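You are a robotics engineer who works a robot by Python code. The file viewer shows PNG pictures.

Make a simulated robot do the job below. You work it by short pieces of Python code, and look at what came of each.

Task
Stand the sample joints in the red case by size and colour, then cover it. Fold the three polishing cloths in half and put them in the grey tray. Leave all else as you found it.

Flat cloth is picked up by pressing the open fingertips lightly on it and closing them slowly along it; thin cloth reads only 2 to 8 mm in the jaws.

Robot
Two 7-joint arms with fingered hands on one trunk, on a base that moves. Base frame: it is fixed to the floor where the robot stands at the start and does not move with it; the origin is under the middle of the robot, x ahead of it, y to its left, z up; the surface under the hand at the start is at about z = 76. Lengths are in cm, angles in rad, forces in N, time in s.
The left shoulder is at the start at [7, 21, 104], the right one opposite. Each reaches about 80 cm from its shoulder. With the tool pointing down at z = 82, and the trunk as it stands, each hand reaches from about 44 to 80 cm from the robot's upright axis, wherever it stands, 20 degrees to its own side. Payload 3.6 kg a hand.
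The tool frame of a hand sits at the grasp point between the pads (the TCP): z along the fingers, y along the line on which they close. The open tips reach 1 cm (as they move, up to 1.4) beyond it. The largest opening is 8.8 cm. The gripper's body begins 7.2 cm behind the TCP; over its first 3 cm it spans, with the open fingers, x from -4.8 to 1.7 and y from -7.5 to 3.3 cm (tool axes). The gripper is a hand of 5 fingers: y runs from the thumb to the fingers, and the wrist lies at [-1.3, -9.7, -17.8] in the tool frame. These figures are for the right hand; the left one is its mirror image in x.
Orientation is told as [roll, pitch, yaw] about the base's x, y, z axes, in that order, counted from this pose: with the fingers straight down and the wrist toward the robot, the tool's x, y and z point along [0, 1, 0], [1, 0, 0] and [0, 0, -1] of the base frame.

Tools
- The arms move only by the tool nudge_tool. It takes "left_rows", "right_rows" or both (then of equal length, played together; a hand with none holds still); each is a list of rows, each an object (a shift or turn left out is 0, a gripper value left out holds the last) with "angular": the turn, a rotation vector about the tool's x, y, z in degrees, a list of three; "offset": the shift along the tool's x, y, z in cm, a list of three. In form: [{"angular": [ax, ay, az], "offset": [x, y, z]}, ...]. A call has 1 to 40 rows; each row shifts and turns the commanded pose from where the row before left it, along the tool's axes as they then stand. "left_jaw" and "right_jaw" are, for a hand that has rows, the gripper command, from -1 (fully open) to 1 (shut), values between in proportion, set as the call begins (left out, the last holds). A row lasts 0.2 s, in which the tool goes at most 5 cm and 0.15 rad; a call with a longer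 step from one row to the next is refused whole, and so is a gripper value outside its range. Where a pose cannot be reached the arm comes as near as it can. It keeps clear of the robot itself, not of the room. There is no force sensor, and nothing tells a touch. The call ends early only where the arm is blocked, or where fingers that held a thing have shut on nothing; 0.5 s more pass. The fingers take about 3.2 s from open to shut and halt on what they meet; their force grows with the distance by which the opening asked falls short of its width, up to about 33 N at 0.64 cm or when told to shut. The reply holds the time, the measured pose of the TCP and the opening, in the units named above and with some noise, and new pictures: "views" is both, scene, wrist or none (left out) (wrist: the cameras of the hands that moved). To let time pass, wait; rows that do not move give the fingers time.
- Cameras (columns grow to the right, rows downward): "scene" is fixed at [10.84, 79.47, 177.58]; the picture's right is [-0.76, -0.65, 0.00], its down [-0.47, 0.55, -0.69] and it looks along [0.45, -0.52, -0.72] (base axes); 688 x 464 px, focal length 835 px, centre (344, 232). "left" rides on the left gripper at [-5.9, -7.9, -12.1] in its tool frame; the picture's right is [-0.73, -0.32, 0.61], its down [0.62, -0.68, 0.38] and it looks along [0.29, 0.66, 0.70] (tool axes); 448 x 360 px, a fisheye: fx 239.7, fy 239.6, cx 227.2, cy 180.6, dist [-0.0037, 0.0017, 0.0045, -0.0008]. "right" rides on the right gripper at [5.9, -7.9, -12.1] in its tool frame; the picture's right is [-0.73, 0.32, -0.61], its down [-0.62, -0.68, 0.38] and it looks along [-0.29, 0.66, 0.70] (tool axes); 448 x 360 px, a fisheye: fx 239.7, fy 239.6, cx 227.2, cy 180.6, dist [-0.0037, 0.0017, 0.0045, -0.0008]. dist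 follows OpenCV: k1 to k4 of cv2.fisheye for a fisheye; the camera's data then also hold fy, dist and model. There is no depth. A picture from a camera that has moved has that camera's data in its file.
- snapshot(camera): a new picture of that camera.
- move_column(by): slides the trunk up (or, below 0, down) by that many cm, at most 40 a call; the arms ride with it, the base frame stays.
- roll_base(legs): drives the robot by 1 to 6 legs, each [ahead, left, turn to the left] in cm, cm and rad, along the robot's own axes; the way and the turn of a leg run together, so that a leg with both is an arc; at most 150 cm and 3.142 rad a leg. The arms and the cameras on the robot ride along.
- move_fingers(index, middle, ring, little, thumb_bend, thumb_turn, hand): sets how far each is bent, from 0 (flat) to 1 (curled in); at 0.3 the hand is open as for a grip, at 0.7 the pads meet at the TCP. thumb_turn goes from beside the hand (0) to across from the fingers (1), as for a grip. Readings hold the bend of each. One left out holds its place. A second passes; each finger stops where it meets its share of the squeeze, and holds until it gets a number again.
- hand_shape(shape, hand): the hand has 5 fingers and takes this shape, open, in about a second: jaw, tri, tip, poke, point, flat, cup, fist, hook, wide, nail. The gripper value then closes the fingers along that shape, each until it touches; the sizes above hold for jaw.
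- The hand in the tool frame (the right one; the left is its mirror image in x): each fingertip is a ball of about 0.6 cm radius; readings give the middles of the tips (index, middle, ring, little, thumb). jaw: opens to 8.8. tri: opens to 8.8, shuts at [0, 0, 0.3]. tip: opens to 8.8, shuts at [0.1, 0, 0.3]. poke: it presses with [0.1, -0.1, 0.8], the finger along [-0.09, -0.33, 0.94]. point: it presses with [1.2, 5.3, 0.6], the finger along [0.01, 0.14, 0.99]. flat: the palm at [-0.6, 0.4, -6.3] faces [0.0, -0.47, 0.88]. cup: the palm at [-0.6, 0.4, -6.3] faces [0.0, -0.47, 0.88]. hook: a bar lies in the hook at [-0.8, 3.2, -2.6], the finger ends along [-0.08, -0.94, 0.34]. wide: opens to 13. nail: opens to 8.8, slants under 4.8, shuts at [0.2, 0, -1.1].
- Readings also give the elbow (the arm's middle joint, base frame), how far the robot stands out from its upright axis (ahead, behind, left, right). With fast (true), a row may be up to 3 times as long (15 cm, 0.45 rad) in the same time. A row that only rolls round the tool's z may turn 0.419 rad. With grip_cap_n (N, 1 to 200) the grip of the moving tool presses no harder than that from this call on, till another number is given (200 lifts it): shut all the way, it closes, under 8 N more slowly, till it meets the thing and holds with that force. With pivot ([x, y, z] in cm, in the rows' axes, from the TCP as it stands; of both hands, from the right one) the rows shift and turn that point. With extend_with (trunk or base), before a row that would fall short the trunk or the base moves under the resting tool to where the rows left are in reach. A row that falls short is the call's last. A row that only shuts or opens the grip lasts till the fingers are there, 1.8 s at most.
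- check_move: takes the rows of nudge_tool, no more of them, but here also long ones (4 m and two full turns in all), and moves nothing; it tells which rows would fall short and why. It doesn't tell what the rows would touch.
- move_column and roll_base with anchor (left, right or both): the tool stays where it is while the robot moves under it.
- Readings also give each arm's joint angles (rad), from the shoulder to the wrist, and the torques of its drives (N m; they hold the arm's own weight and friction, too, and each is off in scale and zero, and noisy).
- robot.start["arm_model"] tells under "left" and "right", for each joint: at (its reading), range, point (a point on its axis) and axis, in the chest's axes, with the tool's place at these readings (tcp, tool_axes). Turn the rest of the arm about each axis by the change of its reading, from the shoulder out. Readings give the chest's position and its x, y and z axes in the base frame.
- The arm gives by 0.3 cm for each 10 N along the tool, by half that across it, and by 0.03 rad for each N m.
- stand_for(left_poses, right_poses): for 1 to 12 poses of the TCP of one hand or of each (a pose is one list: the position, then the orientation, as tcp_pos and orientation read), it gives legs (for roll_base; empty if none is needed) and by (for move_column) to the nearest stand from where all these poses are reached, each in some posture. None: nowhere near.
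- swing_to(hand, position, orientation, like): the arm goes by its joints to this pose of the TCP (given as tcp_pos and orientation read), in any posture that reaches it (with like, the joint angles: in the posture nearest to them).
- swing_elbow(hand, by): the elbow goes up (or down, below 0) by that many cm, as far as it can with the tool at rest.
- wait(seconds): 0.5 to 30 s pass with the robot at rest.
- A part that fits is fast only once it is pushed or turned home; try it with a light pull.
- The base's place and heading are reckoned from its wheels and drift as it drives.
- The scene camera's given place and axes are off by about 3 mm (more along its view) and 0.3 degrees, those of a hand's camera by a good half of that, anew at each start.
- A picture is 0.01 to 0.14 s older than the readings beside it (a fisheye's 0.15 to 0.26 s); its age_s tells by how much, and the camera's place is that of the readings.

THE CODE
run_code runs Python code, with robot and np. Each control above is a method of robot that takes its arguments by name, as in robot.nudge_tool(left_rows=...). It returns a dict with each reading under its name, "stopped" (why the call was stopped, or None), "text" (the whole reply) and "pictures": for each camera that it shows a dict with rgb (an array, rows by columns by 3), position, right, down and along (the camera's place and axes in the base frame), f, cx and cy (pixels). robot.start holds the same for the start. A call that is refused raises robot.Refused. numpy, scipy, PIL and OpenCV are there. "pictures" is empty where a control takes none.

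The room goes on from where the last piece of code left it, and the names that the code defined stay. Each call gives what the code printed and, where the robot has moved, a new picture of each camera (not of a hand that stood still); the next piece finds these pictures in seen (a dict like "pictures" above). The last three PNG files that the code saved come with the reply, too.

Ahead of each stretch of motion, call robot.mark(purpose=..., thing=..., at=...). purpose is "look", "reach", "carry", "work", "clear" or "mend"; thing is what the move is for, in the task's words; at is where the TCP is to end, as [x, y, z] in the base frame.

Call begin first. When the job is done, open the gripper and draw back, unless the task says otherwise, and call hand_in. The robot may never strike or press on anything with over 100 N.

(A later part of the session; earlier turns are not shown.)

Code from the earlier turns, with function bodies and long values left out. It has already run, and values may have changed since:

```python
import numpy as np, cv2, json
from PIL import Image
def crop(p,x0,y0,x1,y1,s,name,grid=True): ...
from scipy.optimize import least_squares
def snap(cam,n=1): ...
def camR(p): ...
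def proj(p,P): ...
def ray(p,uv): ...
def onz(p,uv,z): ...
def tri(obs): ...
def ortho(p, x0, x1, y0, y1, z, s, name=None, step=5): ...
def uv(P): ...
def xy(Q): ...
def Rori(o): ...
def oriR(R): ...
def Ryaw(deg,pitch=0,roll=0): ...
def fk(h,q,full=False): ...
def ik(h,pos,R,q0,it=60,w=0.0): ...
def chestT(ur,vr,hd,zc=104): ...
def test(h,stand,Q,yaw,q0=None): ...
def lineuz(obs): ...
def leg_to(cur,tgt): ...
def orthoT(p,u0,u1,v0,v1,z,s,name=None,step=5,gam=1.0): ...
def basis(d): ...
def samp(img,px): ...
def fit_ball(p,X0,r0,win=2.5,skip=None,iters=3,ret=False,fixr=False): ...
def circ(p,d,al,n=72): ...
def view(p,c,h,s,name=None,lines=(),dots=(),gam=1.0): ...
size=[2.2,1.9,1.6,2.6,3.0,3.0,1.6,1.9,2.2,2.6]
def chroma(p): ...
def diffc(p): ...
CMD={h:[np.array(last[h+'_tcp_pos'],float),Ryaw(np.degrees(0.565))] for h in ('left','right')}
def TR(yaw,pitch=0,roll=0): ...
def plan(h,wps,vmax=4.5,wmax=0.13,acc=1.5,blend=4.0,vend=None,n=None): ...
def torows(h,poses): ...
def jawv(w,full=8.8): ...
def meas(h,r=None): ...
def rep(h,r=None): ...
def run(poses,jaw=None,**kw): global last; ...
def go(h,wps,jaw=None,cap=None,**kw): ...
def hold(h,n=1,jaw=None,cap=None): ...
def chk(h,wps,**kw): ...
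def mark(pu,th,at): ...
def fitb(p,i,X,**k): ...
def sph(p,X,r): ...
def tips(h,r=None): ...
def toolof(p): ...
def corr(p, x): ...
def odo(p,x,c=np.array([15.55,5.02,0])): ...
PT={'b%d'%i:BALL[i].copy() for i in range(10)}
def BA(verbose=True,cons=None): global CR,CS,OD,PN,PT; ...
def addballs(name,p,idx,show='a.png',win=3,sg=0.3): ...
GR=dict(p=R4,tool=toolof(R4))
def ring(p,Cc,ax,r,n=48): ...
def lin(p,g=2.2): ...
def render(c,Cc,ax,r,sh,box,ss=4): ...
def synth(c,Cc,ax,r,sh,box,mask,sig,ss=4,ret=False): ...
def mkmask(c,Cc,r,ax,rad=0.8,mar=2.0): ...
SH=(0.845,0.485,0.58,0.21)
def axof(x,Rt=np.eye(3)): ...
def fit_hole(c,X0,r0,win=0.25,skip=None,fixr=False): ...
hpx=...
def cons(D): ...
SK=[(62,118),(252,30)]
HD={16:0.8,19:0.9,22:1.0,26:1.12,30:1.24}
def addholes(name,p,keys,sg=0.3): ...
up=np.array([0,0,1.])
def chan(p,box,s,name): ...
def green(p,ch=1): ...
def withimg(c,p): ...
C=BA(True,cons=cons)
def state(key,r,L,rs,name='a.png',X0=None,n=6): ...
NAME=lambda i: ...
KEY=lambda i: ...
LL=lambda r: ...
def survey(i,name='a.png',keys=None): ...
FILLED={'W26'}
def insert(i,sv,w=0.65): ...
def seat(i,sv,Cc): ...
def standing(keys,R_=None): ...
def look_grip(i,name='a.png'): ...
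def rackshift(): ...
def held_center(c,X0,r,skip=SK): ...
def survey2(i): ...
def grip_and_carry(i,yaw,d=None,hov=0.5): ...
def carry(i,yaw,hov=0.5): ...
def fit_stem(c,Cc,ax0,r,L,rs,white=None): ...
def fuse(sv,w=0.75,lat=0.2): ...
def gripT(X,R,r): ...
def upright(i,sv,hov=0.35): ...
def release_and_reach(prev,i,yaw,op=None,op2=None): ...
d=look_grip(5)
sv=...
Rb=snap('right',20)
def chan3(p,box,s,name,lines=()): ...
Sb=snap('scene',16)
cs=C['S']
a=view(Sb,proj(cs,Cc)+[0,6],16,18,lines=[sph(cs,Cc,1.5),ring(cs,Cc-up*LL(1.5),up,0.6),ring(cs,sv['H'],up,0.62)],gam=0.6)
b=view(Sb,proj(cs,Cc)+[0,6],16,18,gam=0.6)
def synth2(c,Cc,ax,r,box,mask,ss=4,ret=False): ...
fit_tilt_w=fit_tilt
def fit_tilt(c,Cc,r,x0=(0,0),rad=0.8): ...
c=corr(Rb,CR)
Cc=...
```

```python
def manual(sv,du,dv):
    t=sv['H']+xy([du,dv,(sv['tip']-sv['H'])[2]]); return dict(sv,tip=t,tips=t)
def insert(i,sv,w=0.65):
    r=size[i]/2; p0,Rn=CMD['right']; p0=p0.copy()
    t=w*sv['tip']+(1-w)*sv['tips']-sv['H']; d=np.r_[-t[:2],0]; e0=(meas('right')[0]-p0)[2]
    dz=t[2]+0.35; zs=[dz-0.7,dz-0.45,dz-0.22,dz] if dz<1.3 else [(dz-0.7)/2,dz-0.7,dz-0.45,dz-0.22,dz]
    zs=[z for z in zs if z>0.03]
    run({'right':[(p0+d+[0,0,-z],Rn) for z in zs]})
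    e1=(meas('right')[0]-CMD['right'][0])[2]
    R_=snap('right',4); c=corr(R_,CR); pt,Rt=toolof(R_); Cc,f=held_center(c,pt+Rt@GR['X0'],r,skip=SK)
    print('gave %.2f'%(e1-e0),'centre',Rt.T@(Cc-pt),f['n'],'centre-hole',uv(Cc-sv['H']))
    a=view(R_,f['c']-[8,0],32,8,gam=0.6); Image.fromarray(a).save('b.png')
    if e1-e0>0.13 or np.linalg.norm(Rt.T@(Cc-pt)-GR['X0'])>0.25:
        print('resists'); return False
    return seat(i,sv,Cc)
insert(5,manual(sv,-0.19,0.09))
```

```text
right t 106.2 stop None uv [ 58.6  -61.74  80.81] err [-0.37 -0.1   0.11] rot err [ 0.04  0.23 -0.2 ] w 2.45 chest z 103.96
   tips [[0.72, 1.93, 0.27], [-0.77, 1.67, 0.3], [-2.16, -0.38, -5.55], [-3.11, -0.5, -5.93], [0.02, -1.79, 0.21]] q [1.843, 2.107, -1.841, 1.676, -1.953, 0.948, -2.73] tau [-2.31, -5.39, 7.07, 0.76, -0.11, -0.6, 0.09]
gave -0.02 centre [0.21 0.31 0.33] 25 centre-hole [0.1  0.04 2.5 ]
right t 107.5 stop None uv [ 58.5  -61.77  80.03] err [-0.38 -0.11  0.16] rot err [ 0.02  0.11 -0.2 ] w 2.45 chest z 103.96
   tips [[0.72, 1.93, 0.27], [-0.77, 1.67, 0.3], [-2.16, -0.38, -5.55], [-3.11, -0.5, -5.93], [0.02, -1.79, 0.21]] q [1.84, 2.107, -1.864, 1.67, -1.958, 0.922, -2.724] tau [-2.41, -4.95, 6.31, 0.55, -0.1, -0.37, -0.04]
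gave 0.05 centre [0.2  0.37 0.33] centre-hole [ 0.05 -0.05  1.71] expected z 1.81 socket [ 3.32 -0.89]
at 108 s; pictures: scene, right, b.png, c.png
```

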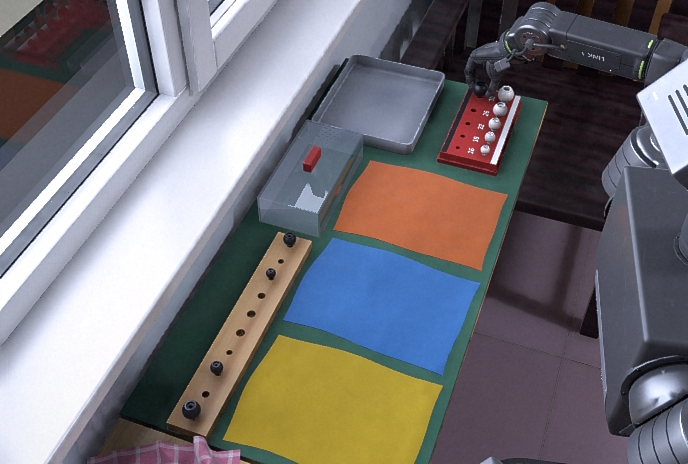

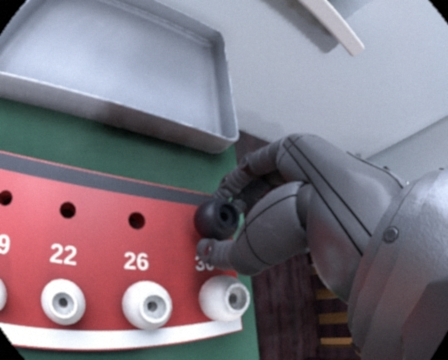

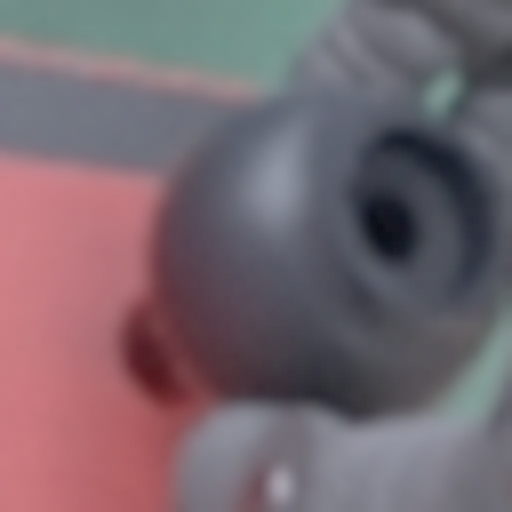

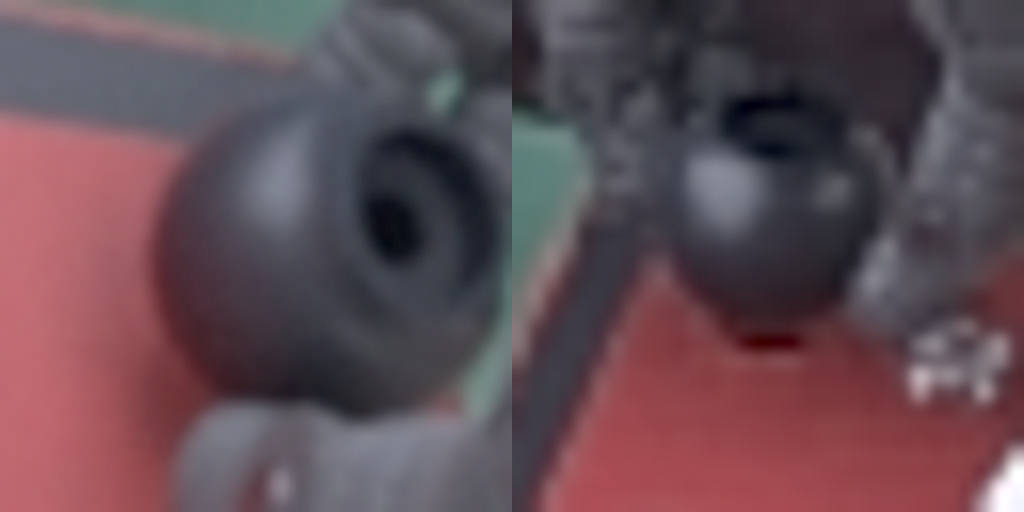

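```python
standing(['W30','W26','W22'])
standing(['W30','W26','W22'],Rb)
ERR_RACK=xy([-0.05,-0.07,-0.04])
release_and_reach(5,9,24,op=4.1)
d=look_grip(9)
```

```text
W30 by size [-0.08  0.04  0.12] at the expected height [-0.09 -0.04  0.  ] 51
W26 by size [-0.16 -0.01  0.07] at the expected height [-0.17 -0.04  0.  ] 53
W22 by size [-0.1  -0.01  0.08] at the expected height [-0.11 -0.01  0.  ] 66
W30 by size [-0.03  0.01  0.13] at the expected height [-0.04 -0.07  0.  ] 56
W26 by size [-0.1  -0.    0.16] at the expected height [-0.11 -0.05  0.  ] 54
W22 by size [-0.04  0.    0.2 ] at the expected height [-0.05  0.    0.  ] 66
right t 109.5 stop None uv [ 58.52 -61.8   79.97] err [-0.36 -0.14  0.09] rot err [ 0.02  0.11 -0.2 ] w 4.09 chest z 103.96
   tips [[0.76, 2.6, 0.33], [-0.72, 2.69, 0.28], [-2.13, -0.6, -4.71], [-3.03, -0.69, -5.19], [0.0, -2.75, 0.25]] q [1.84, 2.107, -1.866, 1.669, -1.958, 0.92, -2.724] tau [-1.84, -5.68, 6.79, 0.04, -0.08, -0.57, 0.0]
right t 115.9 stop None uv [77.42 21.72 79.58] err [-0.15 -0.18  0.06] rot err [-0.36  0.05 -0.17] w 4.13 chest z 103.93
   tips [[0.76, 2.6, 0.33], [-0.72, 2.69, 0.28], [-2.13, -0.6, -4.71], [-3.0, -0.74, -5.24], [0.0, -2.75, 0.25]] q [1.545, -0.017, -1.768, 1.019, -2.046, 1.0, -2.096] tau [13.16, -0.53, 4.56, -1.3, -0.4, -0.2, 0.04]
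seen - known [ 0.02 -0.07  0.  ] 44 ball in tool [0.1  0.27 0.36]
to go [ 0.13  0.08 -0.11]
at 116 s; pictures: scene, right, a.png
```

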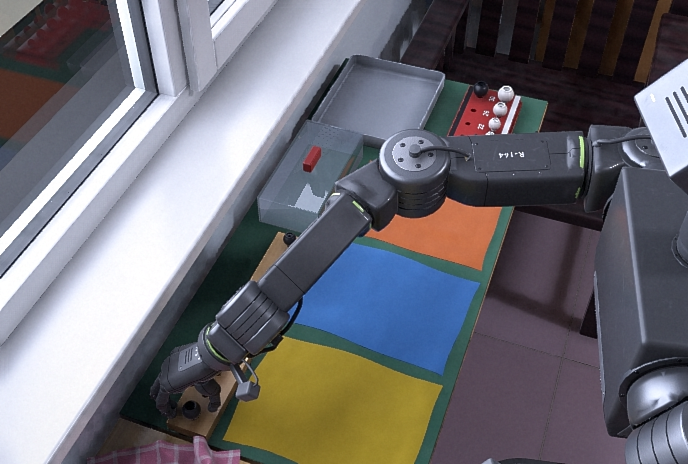

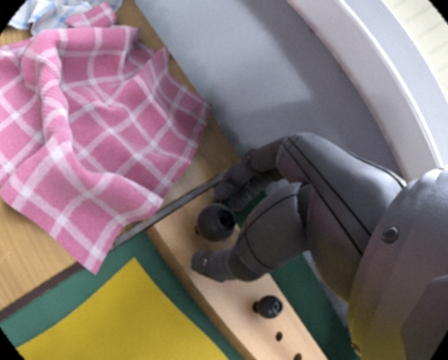

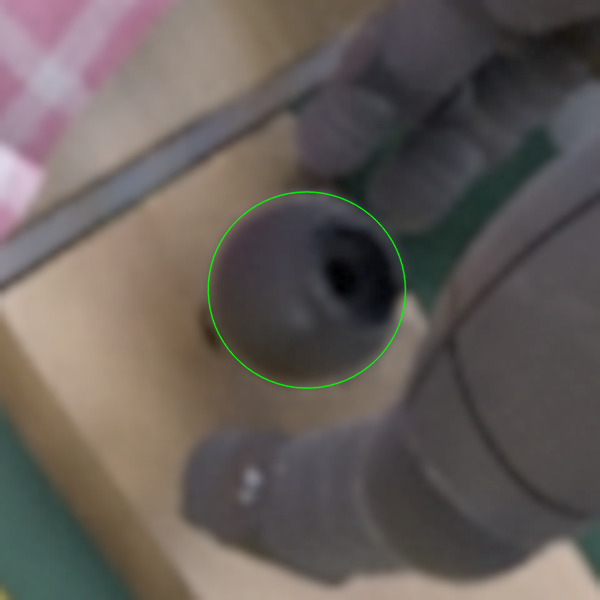

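```python
def survey_b(i):
    r=size[i]/2; key=KEY(i); R_=snap('right',16); c=corr(R_,CR); pt,Rt=toolof(R_); ds=[]
    for k in hpx:
        if k in FILLED: continue
        px=proj(c,PT[k])
        if not(8<px[0]<440 and 8<px[1]<352): continue
        f=fit_hole(c,PT[k],HD[int(k[1:])]/2,win=0.3,skip=[(215,45)] if k==key else None,fixr=(k==key))
        if k==key: print('own hole',uv(f['X']-PT[k]),f['n']); own=f['X']-PT[k]
        elif f['n']>=44 and abs(2*f['r']-HD[int(k[1:])])<0.06: ds.append((np.linalg.norm(PT[k]-PT[key]),k,f['X']-PT[k]))
    ds.sort(key=lambda z:z[0]); print([(k,uv(d)[:2]) for _,k,d in ds])
    H=PT[key]+(np.average([z[2] for z in ds],0,[1/z[0]**2 for z in ds]) if ds else own)
    Cc,f=held_center(c,pt+Rt@GR['X0'],r,skip=[(62,125),(258,30)]); GR['X0']=Rt.T@(Cc-pt)
    rs=HD[int(key[1:])]/2-0.03; fs=fit_stem(c,Cc,up,r,LL(r),rs,white=False)
    print('centre',GR['X0'],f['n'],'centre-hole',uv(Cc-H),'stem tilt',fs['x'],round(fs['rs'],2),fs['n'],'tip-hole',uv(fs['tip']-H))
    L_=[sph(c,Cc,r),ring(c,Cc-up*LL(r),up,rs),ring(c,Cc+up*r*SH[0],up,r*SH[1]),ring(c,Cc+up*r*SH[2],up,r*SH[3])]
    x0,y0,x1,y1=box=(176,198,240,248); a=R_['rgb'][y0:y1,x0:x1].astype(float); rows=[]
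    for ls in ((),L_):
        out=[]
        for z in (a[...,0],a[...,2]):
            lo,hi=np.percentile(z,[0.5,88]); z=np.clip((z-lo)/(hi-lo),0,1)
            im=cv2.cvtColor(cv2.resize((z*255).astype(np.uint8),None,fx=10,fy=10,interpolation=cv2.INTER_CUBIC),cv2.COLOR_GRAY2RGB)
            T=lambda L:(((np.asarray(L)-[x0,y0]+0.5)*10-0.5)*16).round().astype(np.int32)
            for L in ls: cv2.polylines(im,[T(L)],False,(0,255,0),1,cv2.LINE_AA,4)
            if ls: cv2.polylines(im,[T(fs['out'])],False,(255,0,0),1,cv2.LINE_AA,4); cv2.polylines(im,[T(ring(c,H,up,HD[int(key[1:])]/2))],False,(0,255,255),1,cv2.LINE_AA,4)
            out.append(im)
        rows.append(np.hstack(out))
    Image.fromarray(np.vstack(rows)).save('a.png')
    Sb=snap('scene',12); cs=C['S']; off=PT[key]-H
    a=view(Sb,proj(cs,Cc)+[0,6],16,18,lines=[sph(cs,Cc+off,r),ring(cs,Cc+off-up*LL(r),up,rs),ring(cs,PT[key],up,HD[int(key[1:])]/2)],gam=0.6); b=view(Sb,proj(cs,Cc)+[0,6],16,18,gam=0.6)
    Image.fromarray(np.hstack([a,b])).save('c.png')
    return dict(H=H,C=Cc,tip=fs['tip'],tips=fs['tip'],R=R_,S=Sb)
ERR_CASE=xy([-0.32,-0.15,0.1])
if grip_and_carry(9,-28,None,hov=1.7): sv=survey_b(9)
```

```text
right t 118.1 stop None uv [77.43 21.7  79.58] err [-0.13 -0.2   0.06] rot err [-0.36  0.05 -0.17] w 2.03 chest z 103.93
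   tips [[0.86, 1.53, 0.26], [-0.76, 1.09, 0.26], [-2.14, -0.51, -5.05], [-3.12, -0.74, -5.5], [0.0, -1.91, 0.23]] q [1.545, -0.017, -1.768, 1.021, -2.046, 1.0, -2.096] tau [12.79, -0.84, 5.26, -1.64, -0.33, -0.34, 0.02]
ball in tool [0.13 0.27 0.36] [0.27 0.11 0.36] 26
right t 124.2 stop None uv [ 58.77 -57.04  82.89] err [-0.29 -0.09  0.25] rot err [-0.19 -0.09 -0.02] w 1.75 chest z 104.0
   tips [[0.71, 1.5, 0.39], [-0.76, 1.09, 0.26], [-2.23, -0.41, -5.56], [-3.12, -0.49, -5.91], [-0.02, -1.81, 0.28]] q [1.752, 2.129, -1.754, 1.862, -1.99, 0.997, -2.602] tau [-2.07, -4.77, 6.77, -0.05, -0.2, -0.52, 0.05]
own hole [0.01 0.05 0.  ] 22
[('B22', array([0.02, 0.09])), ('B19', array([0.03, 0.13])), ('B16', array([0.03, 0.18]))]
centre [0.32 0.06 0.36] 24 centre-hole [0.05 0.   4.55] stem tilt [-2.25  6.83] 0.51 16 tip-hole [ 0.15 -0.32  1.87]
at 124 s; pictures: scene, right, b.png, a.png, c.png
```

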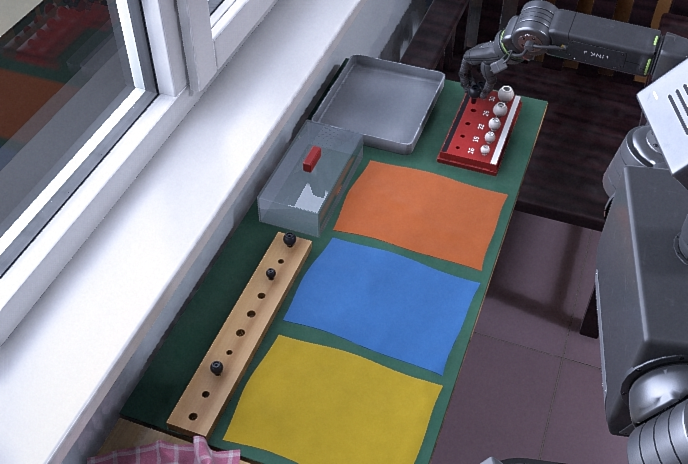

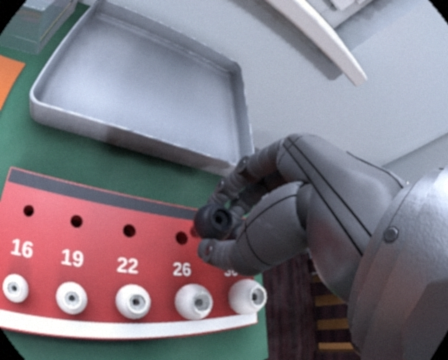

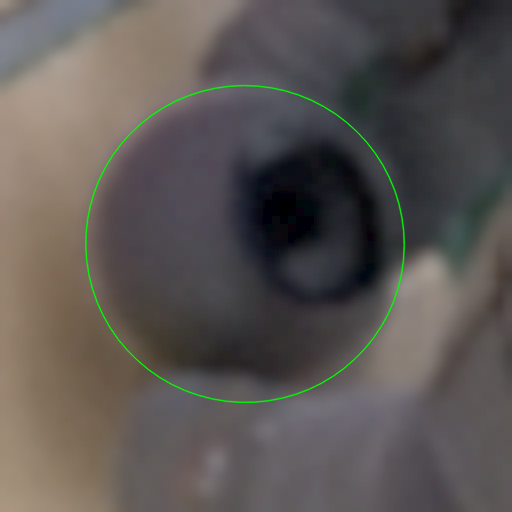

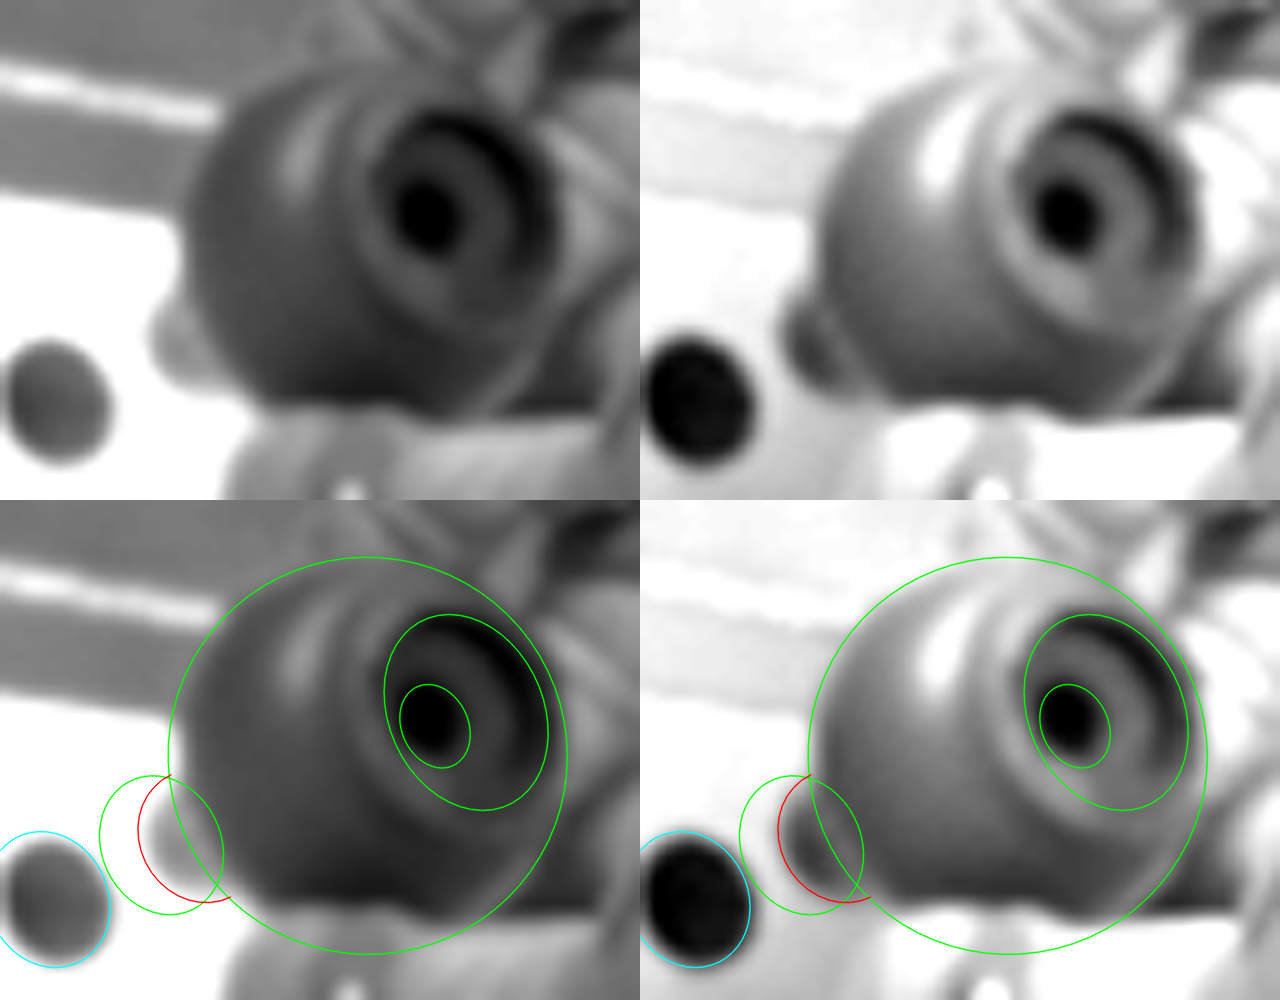

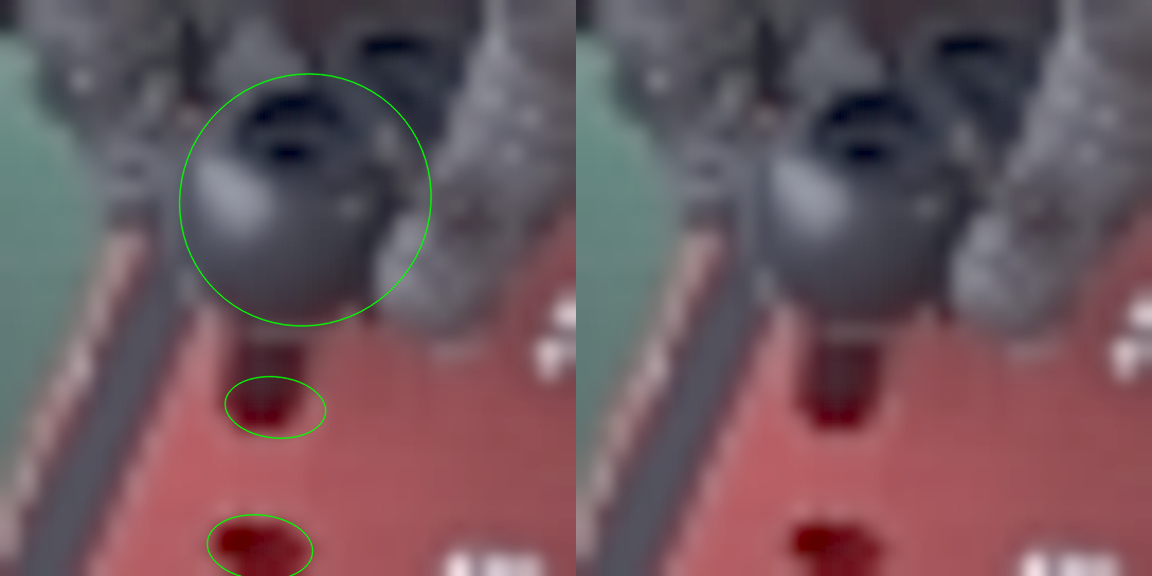

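```python
insert(9,manual(sv,0.11,-0.23))
```

```text
right t 125.7 stop None uv [ 58.62 -56.83  80.64] err [-0.33 -0.11  0.22] rot err [-0.19 -0.09 -0.02] w 1.75 chest z 103.96
   tips [[0.71, 1.48, 0.37], [-0.74, 1.09, 0.41], [-2.23, -0.41, -5.56], [-3.12, -0.49, -5.91], [-0.02, -1.81, 0.28]] q [1.763, 2.133, -1.829, 1.862, -2.032, 0.941, -2.573] tau [-2.22, -4.92, 6.68, -0.06, -0.1, -0.77, -0.01]
gave -0.03 centre [0.31 0.12 0.36] 25 centre-hole [-0.05  0.19  2.28]
right t 126.7 stop None uv [ 58.64 -56.98  79.93] err [-0.35 -0.12  0.31] rot err [-0.19 -0.09  0.09] w 1.71 chest z 103.96
   tips [[0.71, 1.48, 0.37], [-0.74, 1.09, 0.41], [-2.23, -0.41, -5.56], [-3.12, -0.49, -5.91], [-0.08, -1.76, 0.26]] q [1.759, 2.128, -1.85, 1.85, -2.037, 0.915, -2.569] tau [-1.99, -5.25, 6.05, 0.02, -0.05, -0.74, 0.06]
gave 0.09 centre [0.26 0.11 0.36] centre-hole [-0.07 -0.02  1.58] expected z 1.62 socket [3.56 2.14]
at 127 s; pictures: scene, right, b.png, c.png
```

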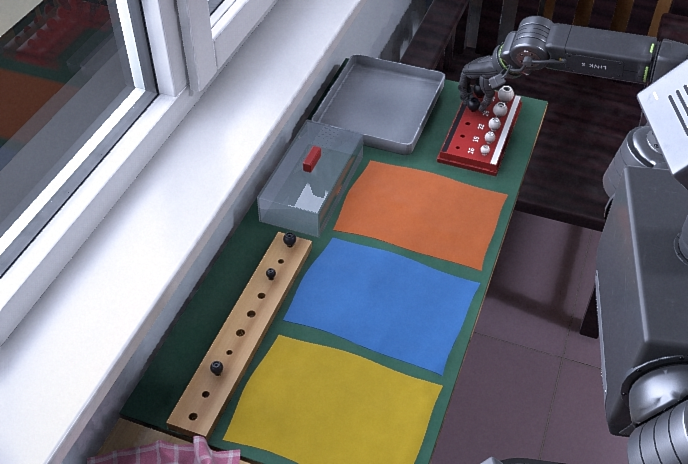

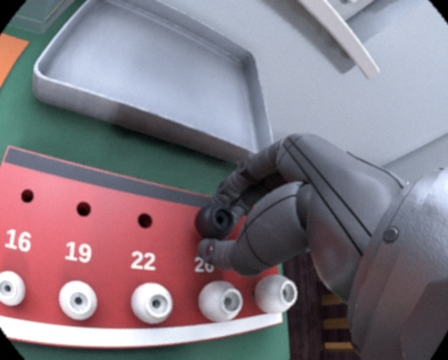

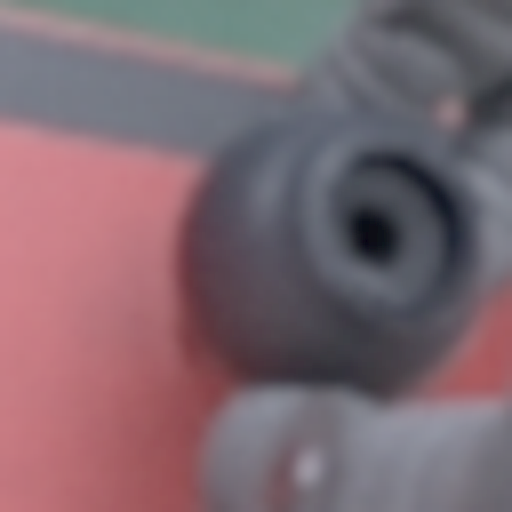

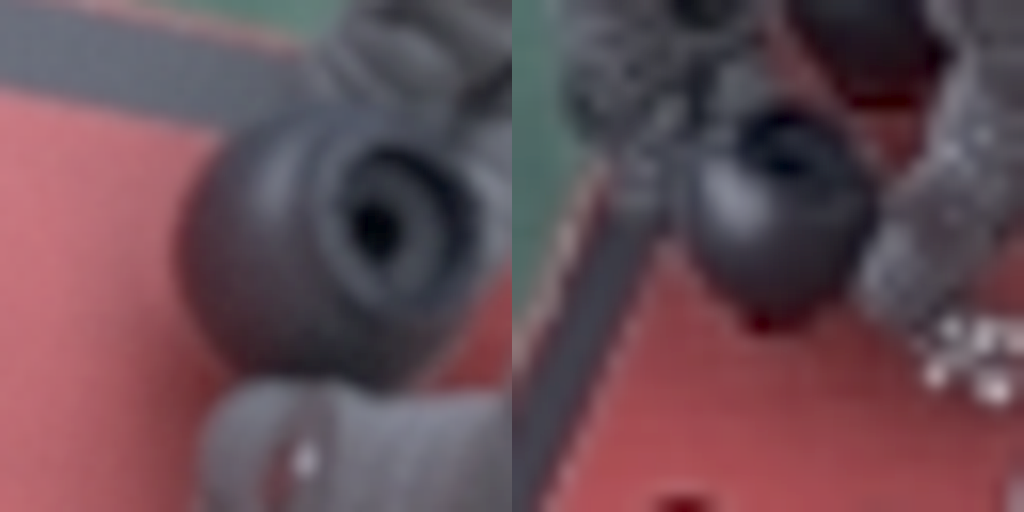

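```python
def gripT(X,R,r):
    return X-R@np.array([0.12,0.22,np.interp(r,[0.8,1.1],[0.3,0.27])])
ERR_RACK=xy([-0.08,-0.13,0.02])
release_and_reach(9,0,12,op=3.8)
d=look_grip(0)
```

```text
right t 127.8 stop None uv [ 58.66 -56.91  79.96] err [-0.33 -0.04  0.18] rot err [-0.19 -0.09  0.09] w 3.64 chest z 103.96
   tips [[0.69, 2.41, 0.3], [-0.8, 2.4, 0.29], [-2.12, -0.37, -5.32], [-3.04, -0.63, -5.67], [0.01, -2.64, 0.19]] q [1.758, 2.129, -1.848, 1.854, -2.039, 0.916, -2.567] tau [-1.66, -3.61, 6.86, -0.04, -0.18, -0.54, 0.03]
right t 132.3 stop None uv [ 77.66 -12.34  79.35] err [-0.16 -0.08  0.07] rot err [-0.26 -0.02 -0.09] w 3.88 chest z 103.94
   tips [[0.77, 2.51, 0.32], [-0.84, 2.58, 0.34], [-2.15, -0.65, -4.74], [-2.96, -0.65, -5.2], [0.01, -2.64, 0.19]] q [1.585, 0.988, -1.801, 1.829, -2.199, 0.983, -2.054] tau [9.28, -0.82, 6.71, -0.48, -0.38, -0.3, -0.03]
seen - known [ 0.04 -0.05  0.  ] 53 ball in tool [0.03 0.32 0.32]
to go [ 0.12 -0.07 -0.05]
at 132 s; pictures: scene, right, a.png
```

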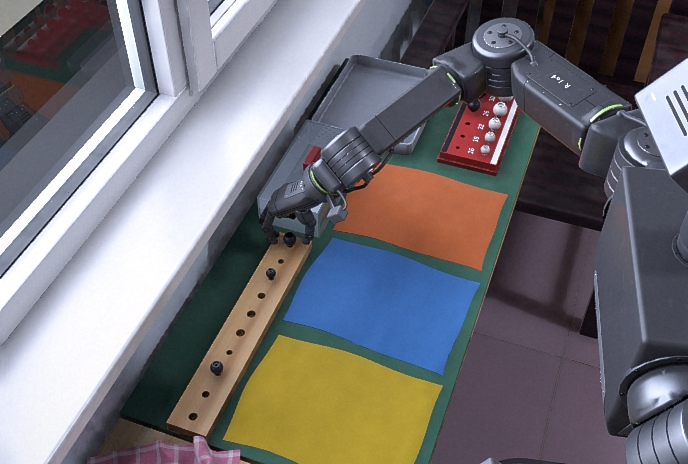

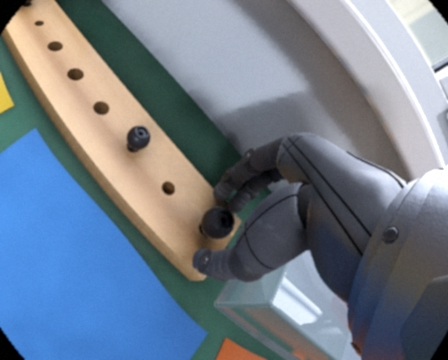

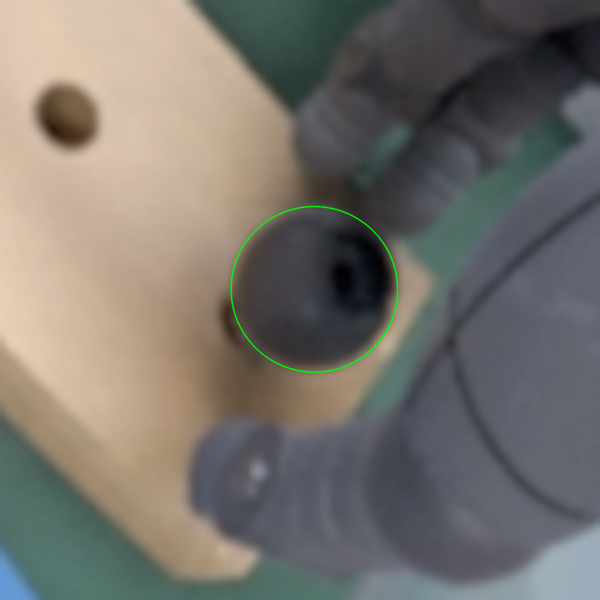

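```python
if grip_and_carry(0,-27,None,hov=1.6): sv=survey_b(0)
```

```text
right t 134.3 stop None uv [ 77.58 -12.37  79.39] err [-0.24 -0.11  0.11] rot err [-0.26 -0.02 -0.09] w 1.57 chest z 103.94
   tips [[0.78, 1.42, 0.35], [-0.63, 1.27, 0.31], [-2.15, -0.62, -5.13], [-3.05, -0.75, -5.6], [-0.04, -1.54, 0.22]] q [1.585, 0.99, -1.801, 1.833, -2.199, 0.984, -2.053] tau [9.27, -0.99, 6.75, -0.26, -0.31, -0.28, 0.02]
ball in tool [0.05 0.42 0.36] [0.01 0.4  0.36] 27
right t 138.2 stop None uv [ 58.5  -52.45  82.53] err [-0.37 -0.16  0.18] rot err [ 0.11 -0.01  0.12] w 1.47 chest z 103.99
   tips [[0.8, 1.39, 0.26], [-0.63, 1.27, 0.31], [-2.07, -0.41, -5.51], [-3.08, -0.48, -5.88], [0.1, -1.42, 0.36]] q [1.799, 2.157, -1.798, 2.025, -2.077, 1.058, -2.48] tau [-1.99, -3.86, 6.76, -0.17, -0.26, -0.58, -0.04]
own hole [-0.08 -0.04  0.  ] 22
[('B19', array([-0.08, -0.05])), ('B16', array([-0.09, -0.05]))]
centre [0.01 0.29 0.36] 16 centre-hole [-0.01  0.09  4.2 ] stem tilt [-1.12  1.63] 0.43 28 tip-hole [0.03 0.02 1.69]
at 138 s; pictures: scene, right, b.png, a.png, c.png
```

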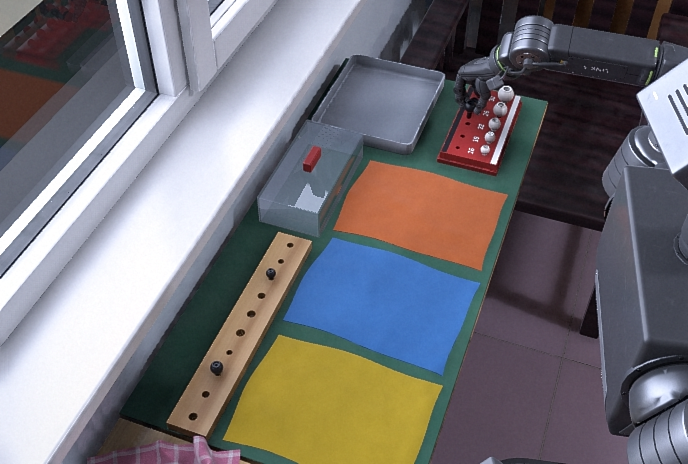

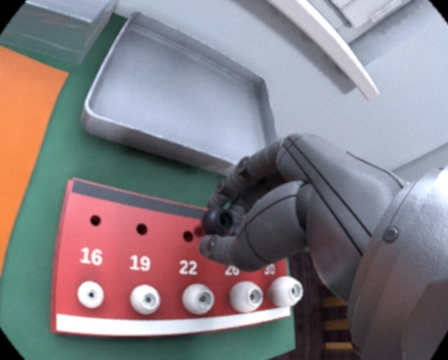

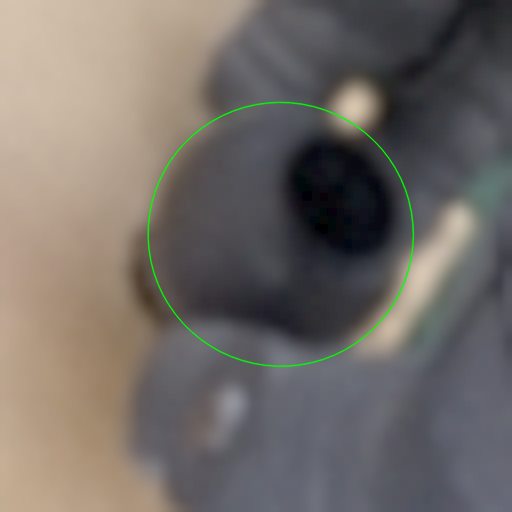

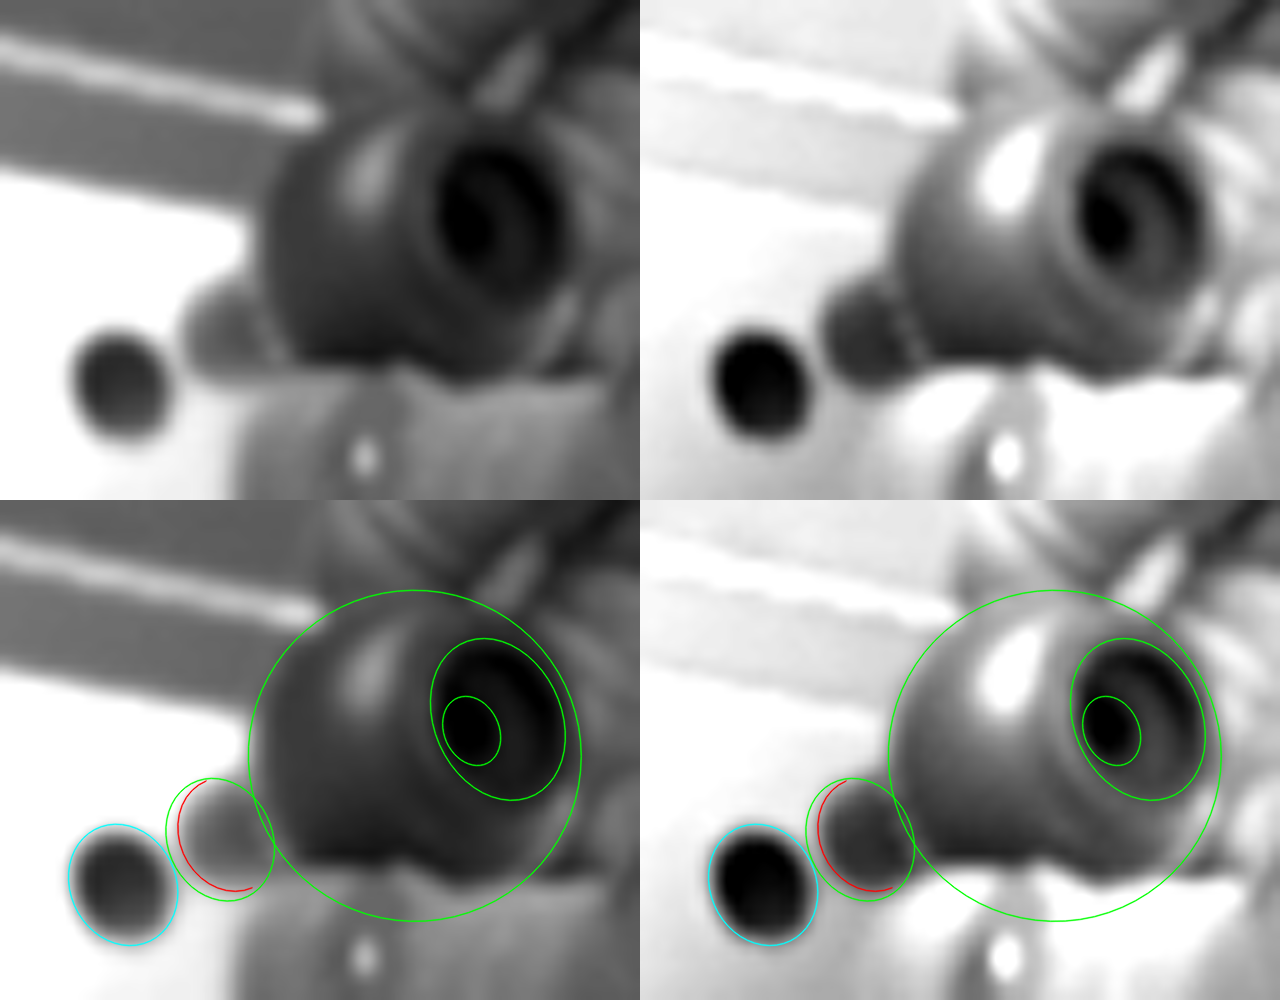

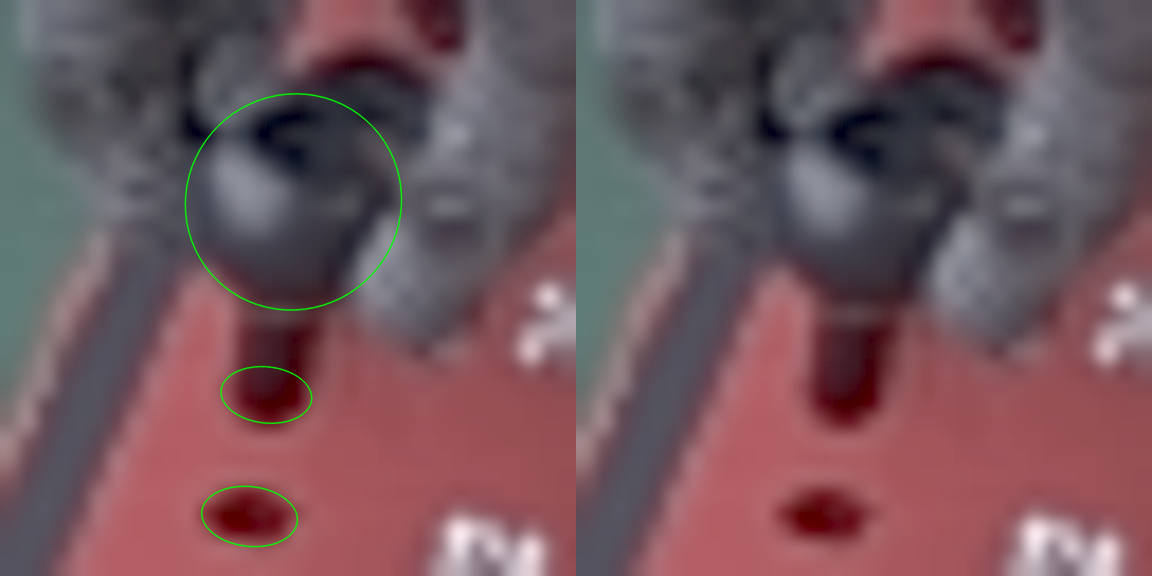

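```python
insert(0,manual(sv,-0.01,0.1))
```

```text
right t 139.8 stop None uv [ 58.5  -52.51  80.44] err [-0.39 -0.12  0.13] rot err [ 0.01  0.11 -0.39] w 1.44 chest z 103.99
   tips [[0.8, 1.39, 0.26], [-0.63, 1.27, 0.31], [-2.07, -0.41, -5.51], [-3.08, -0.48, -5.88], [0.1, -1.42, 0.36]] q [1.787, 2.15, -1.861, 2.011, -2.122, 0.998, -2.44] tau [-1.45, -4.95, 7.16, 0.07, -0.23, -0.44, -0.06]
gave -0.05 centre [0.06 0.32 0.36] 29 centre-hole [0.04 0.05 2.1 ]
right t 141.9 stop None uv [ 58.47 -52.47  79.66] err [-0.39 -0.04  0.16] rot err [ 0.    0.   -0.39] w 1.44 chest z 104.0
   tips [[0.8, 1.39, 0.26], [-0.63, 1.27, 0.31], [-2.07, -0.41, -5.51], [-3.08, -0.48, -5.88], [0.1, -1.42, 0.36]] q [1.782, 2.149, -1.885, 2.007, -2.14, 0.972, -2.424] tau [-2.81, -4.78, 5.25, 0.75, -0.07, -0.28, 0.08]
gave 0.03 centre [0.04 0.35 0.36] centre-hole [0.02 0.06 1.33] expected z 1.43 socket [-0.  0.]
at 142 s; pictures: scene, right, b.png, c.png
```

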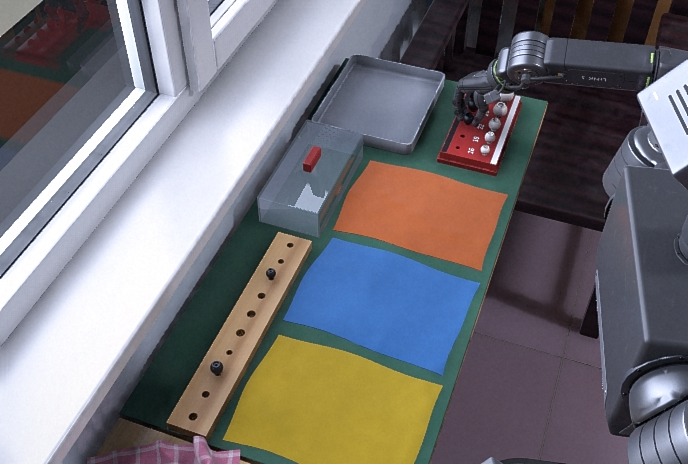

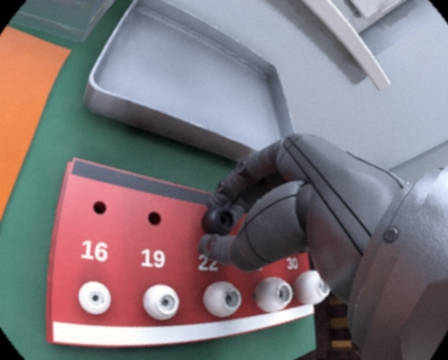

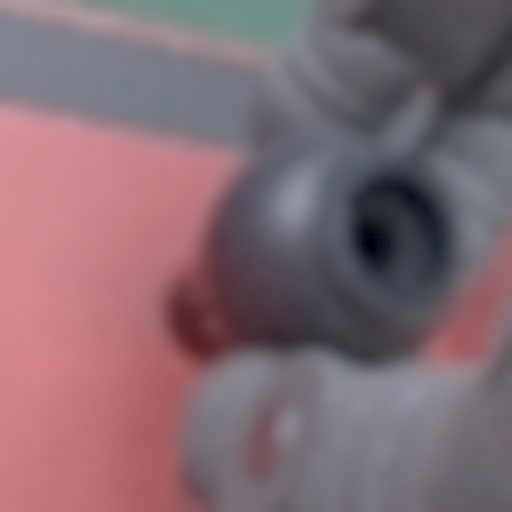

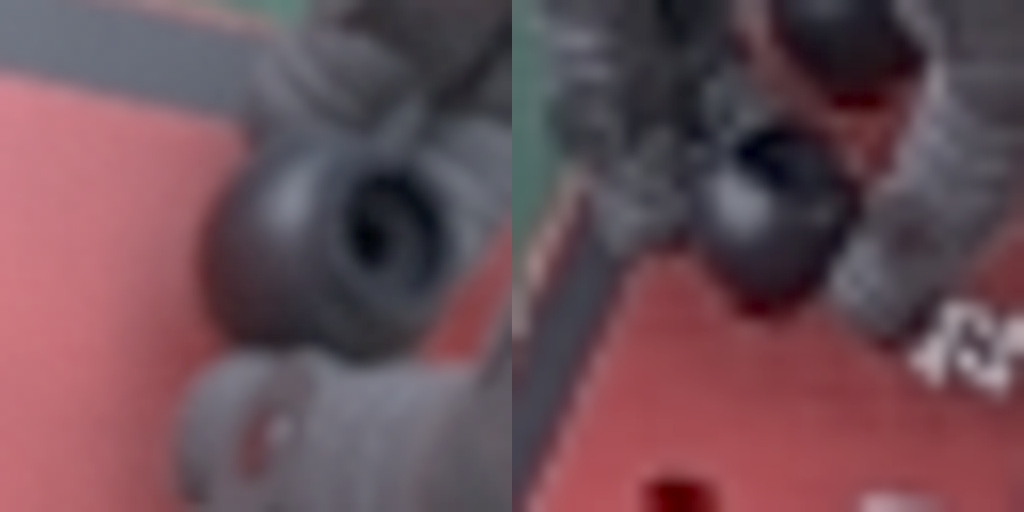

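```python
standing(['W22','W19','W16'])
def gripT(X,R,r):
    return X-R@np.array([0.1,0.28,np.interp(r,[0.8,1.1],[0.3,0.27])])
ERR_RACK=xy([-0.1,-0.11,0.03])
release_and_reach(0,7,19,op=3.5)
d=look_grip(7)
```

```text
W22 by size [-0.05  0.11  0.12] at the expected height [-0.06  0.02  0.  ] 62
W19 by size [-0.12  0.04  0.03] at the expected height [-0.12  0.03  0.  ] 60
W16 by size [-0.08  0.09  0.08] at the expected height [-0.08  0.08  0.  ] 66
right t 143.7 stop None uv [ 58.52 -52.5   79.62] err [-0.33 -0.07  0.11] rot err [ 0.01  0.11 -0.39] w 3.46 chest z 103.99
   tips [[0.64, 2.39, 0.31], [-0.69, 2.36, 0.3], [-2.18, -0.53, -4.73], [-3.11, -0.69, -5.28], [-0.02, -2.31, 0.31]] q [1.78, 2.147, -1.885, 2.005, -2.14, 0.972, -2.424] tau [-1.86, -4.37, 6.46, 0.58, -0.21, -0.48, -0.02]
right t 149.3 stop None uv [77.36 14.16 79.23] err [-0.18 -0.11  0.09] rot err [-0.43  0.17 -0.21] w 3.46 chest z 103.89
   tips [[0.64, 2.39, 0.31], [-0.69, 2.36, 0.3], [-2.18, -0.53, -4.73], [-2.96, -0.69, -5.18], [-0.02, -2.31, 0.31]] q [1.623, 0.213, -1.873, 1.337, -2.082, 1.012, -1.892] tau [12.98, 0.15, 5.48, -1.79, -0.49, -0.16, 0.01]
seen - known [-0.01 -0.05  0.  ] 49 ball in tool [0.06 0.35 0.35]
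to go [ 0.07 -0.02 -0.07]
at 149 s; pictures: scene, right, a.png
```

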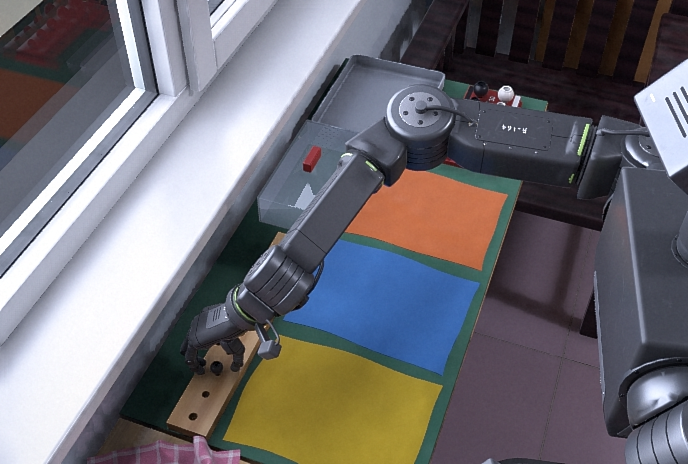

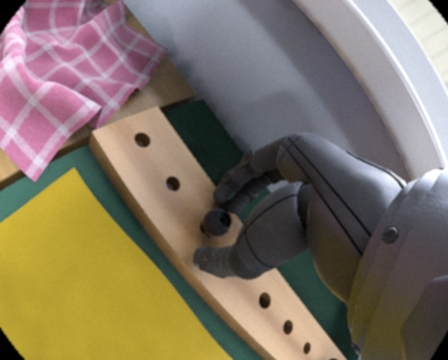

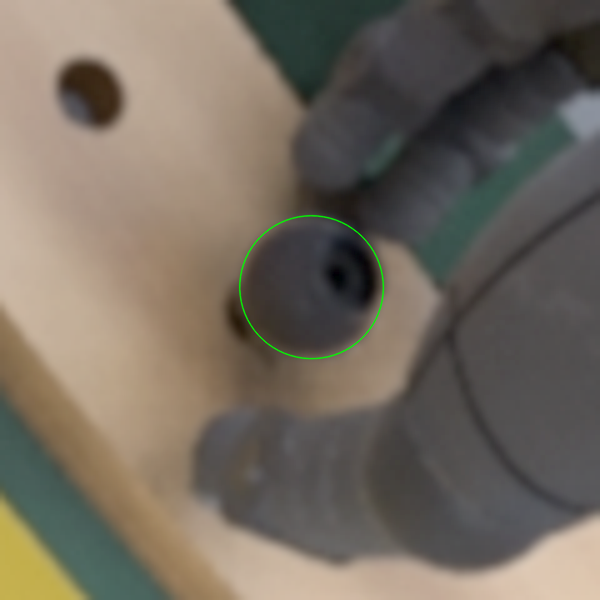

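```python
if grip_and_carry(7,-26,None,hov=1.5): sv=survey_b(7)
```

```text
right t 151.3 stop None uv [77.36 14.16 79.23] err [-0.18 -0.11  0.09] rot err [-0.43  0.17 -0.21] w 1.05 chest z 103.89
   tips [[0.72, 1.19, 0.42], [-0.67, 1.02, 0.35], [-1.98, -0.63, -5.07], [-2.97, -0.6, -5.56], [0.01, -1.25, 0.28]] q [1.623, 0.213, -1.873, 1.337, -2.082, 1.012, -1.892] tau [12.4, -0.83, 5.88, -1.89, -0.47, -0.14, -0.04]
ball in tool [0.05 0.34 0.35] [0.11 0.25 0.35] 17
right t 156.9 stop None uv [ 58.54 -48.53  82.3 ] err [-0.32 -0.08  0.2 ] rot err [ 0.01  0.11 -0.02] w 0.91 chest z 104.11
   tips [[0.77, 1.16, 0.41], [-0.73, 0.94, 0.3], [-2.05, -0.44, -5.48], [-3.09, -0.41, -5.89], [0.11, -1.51, 0.28]] q [1.656, 2.129, -1.754, 2.145, -2.135, 1.028, -2.304] tau [-1.98, -1.5, 6.26, 0.1, -0.35, -0.35, 0.01]
own hole [-0.04  0.03  0.  ] 22
[('B16', array([-0.04,  0.05]))]
centre [ 0.16 -0.01  0.35] 12 centre-hole [-0.17  0.27  3.96] stem tilt [-10.15  14.3 ] 0.42 1 tip-hole [ 0.24 -0.3   1.69]
at 157 s; pictures: scene, right, b.png, a.png, c.png
```

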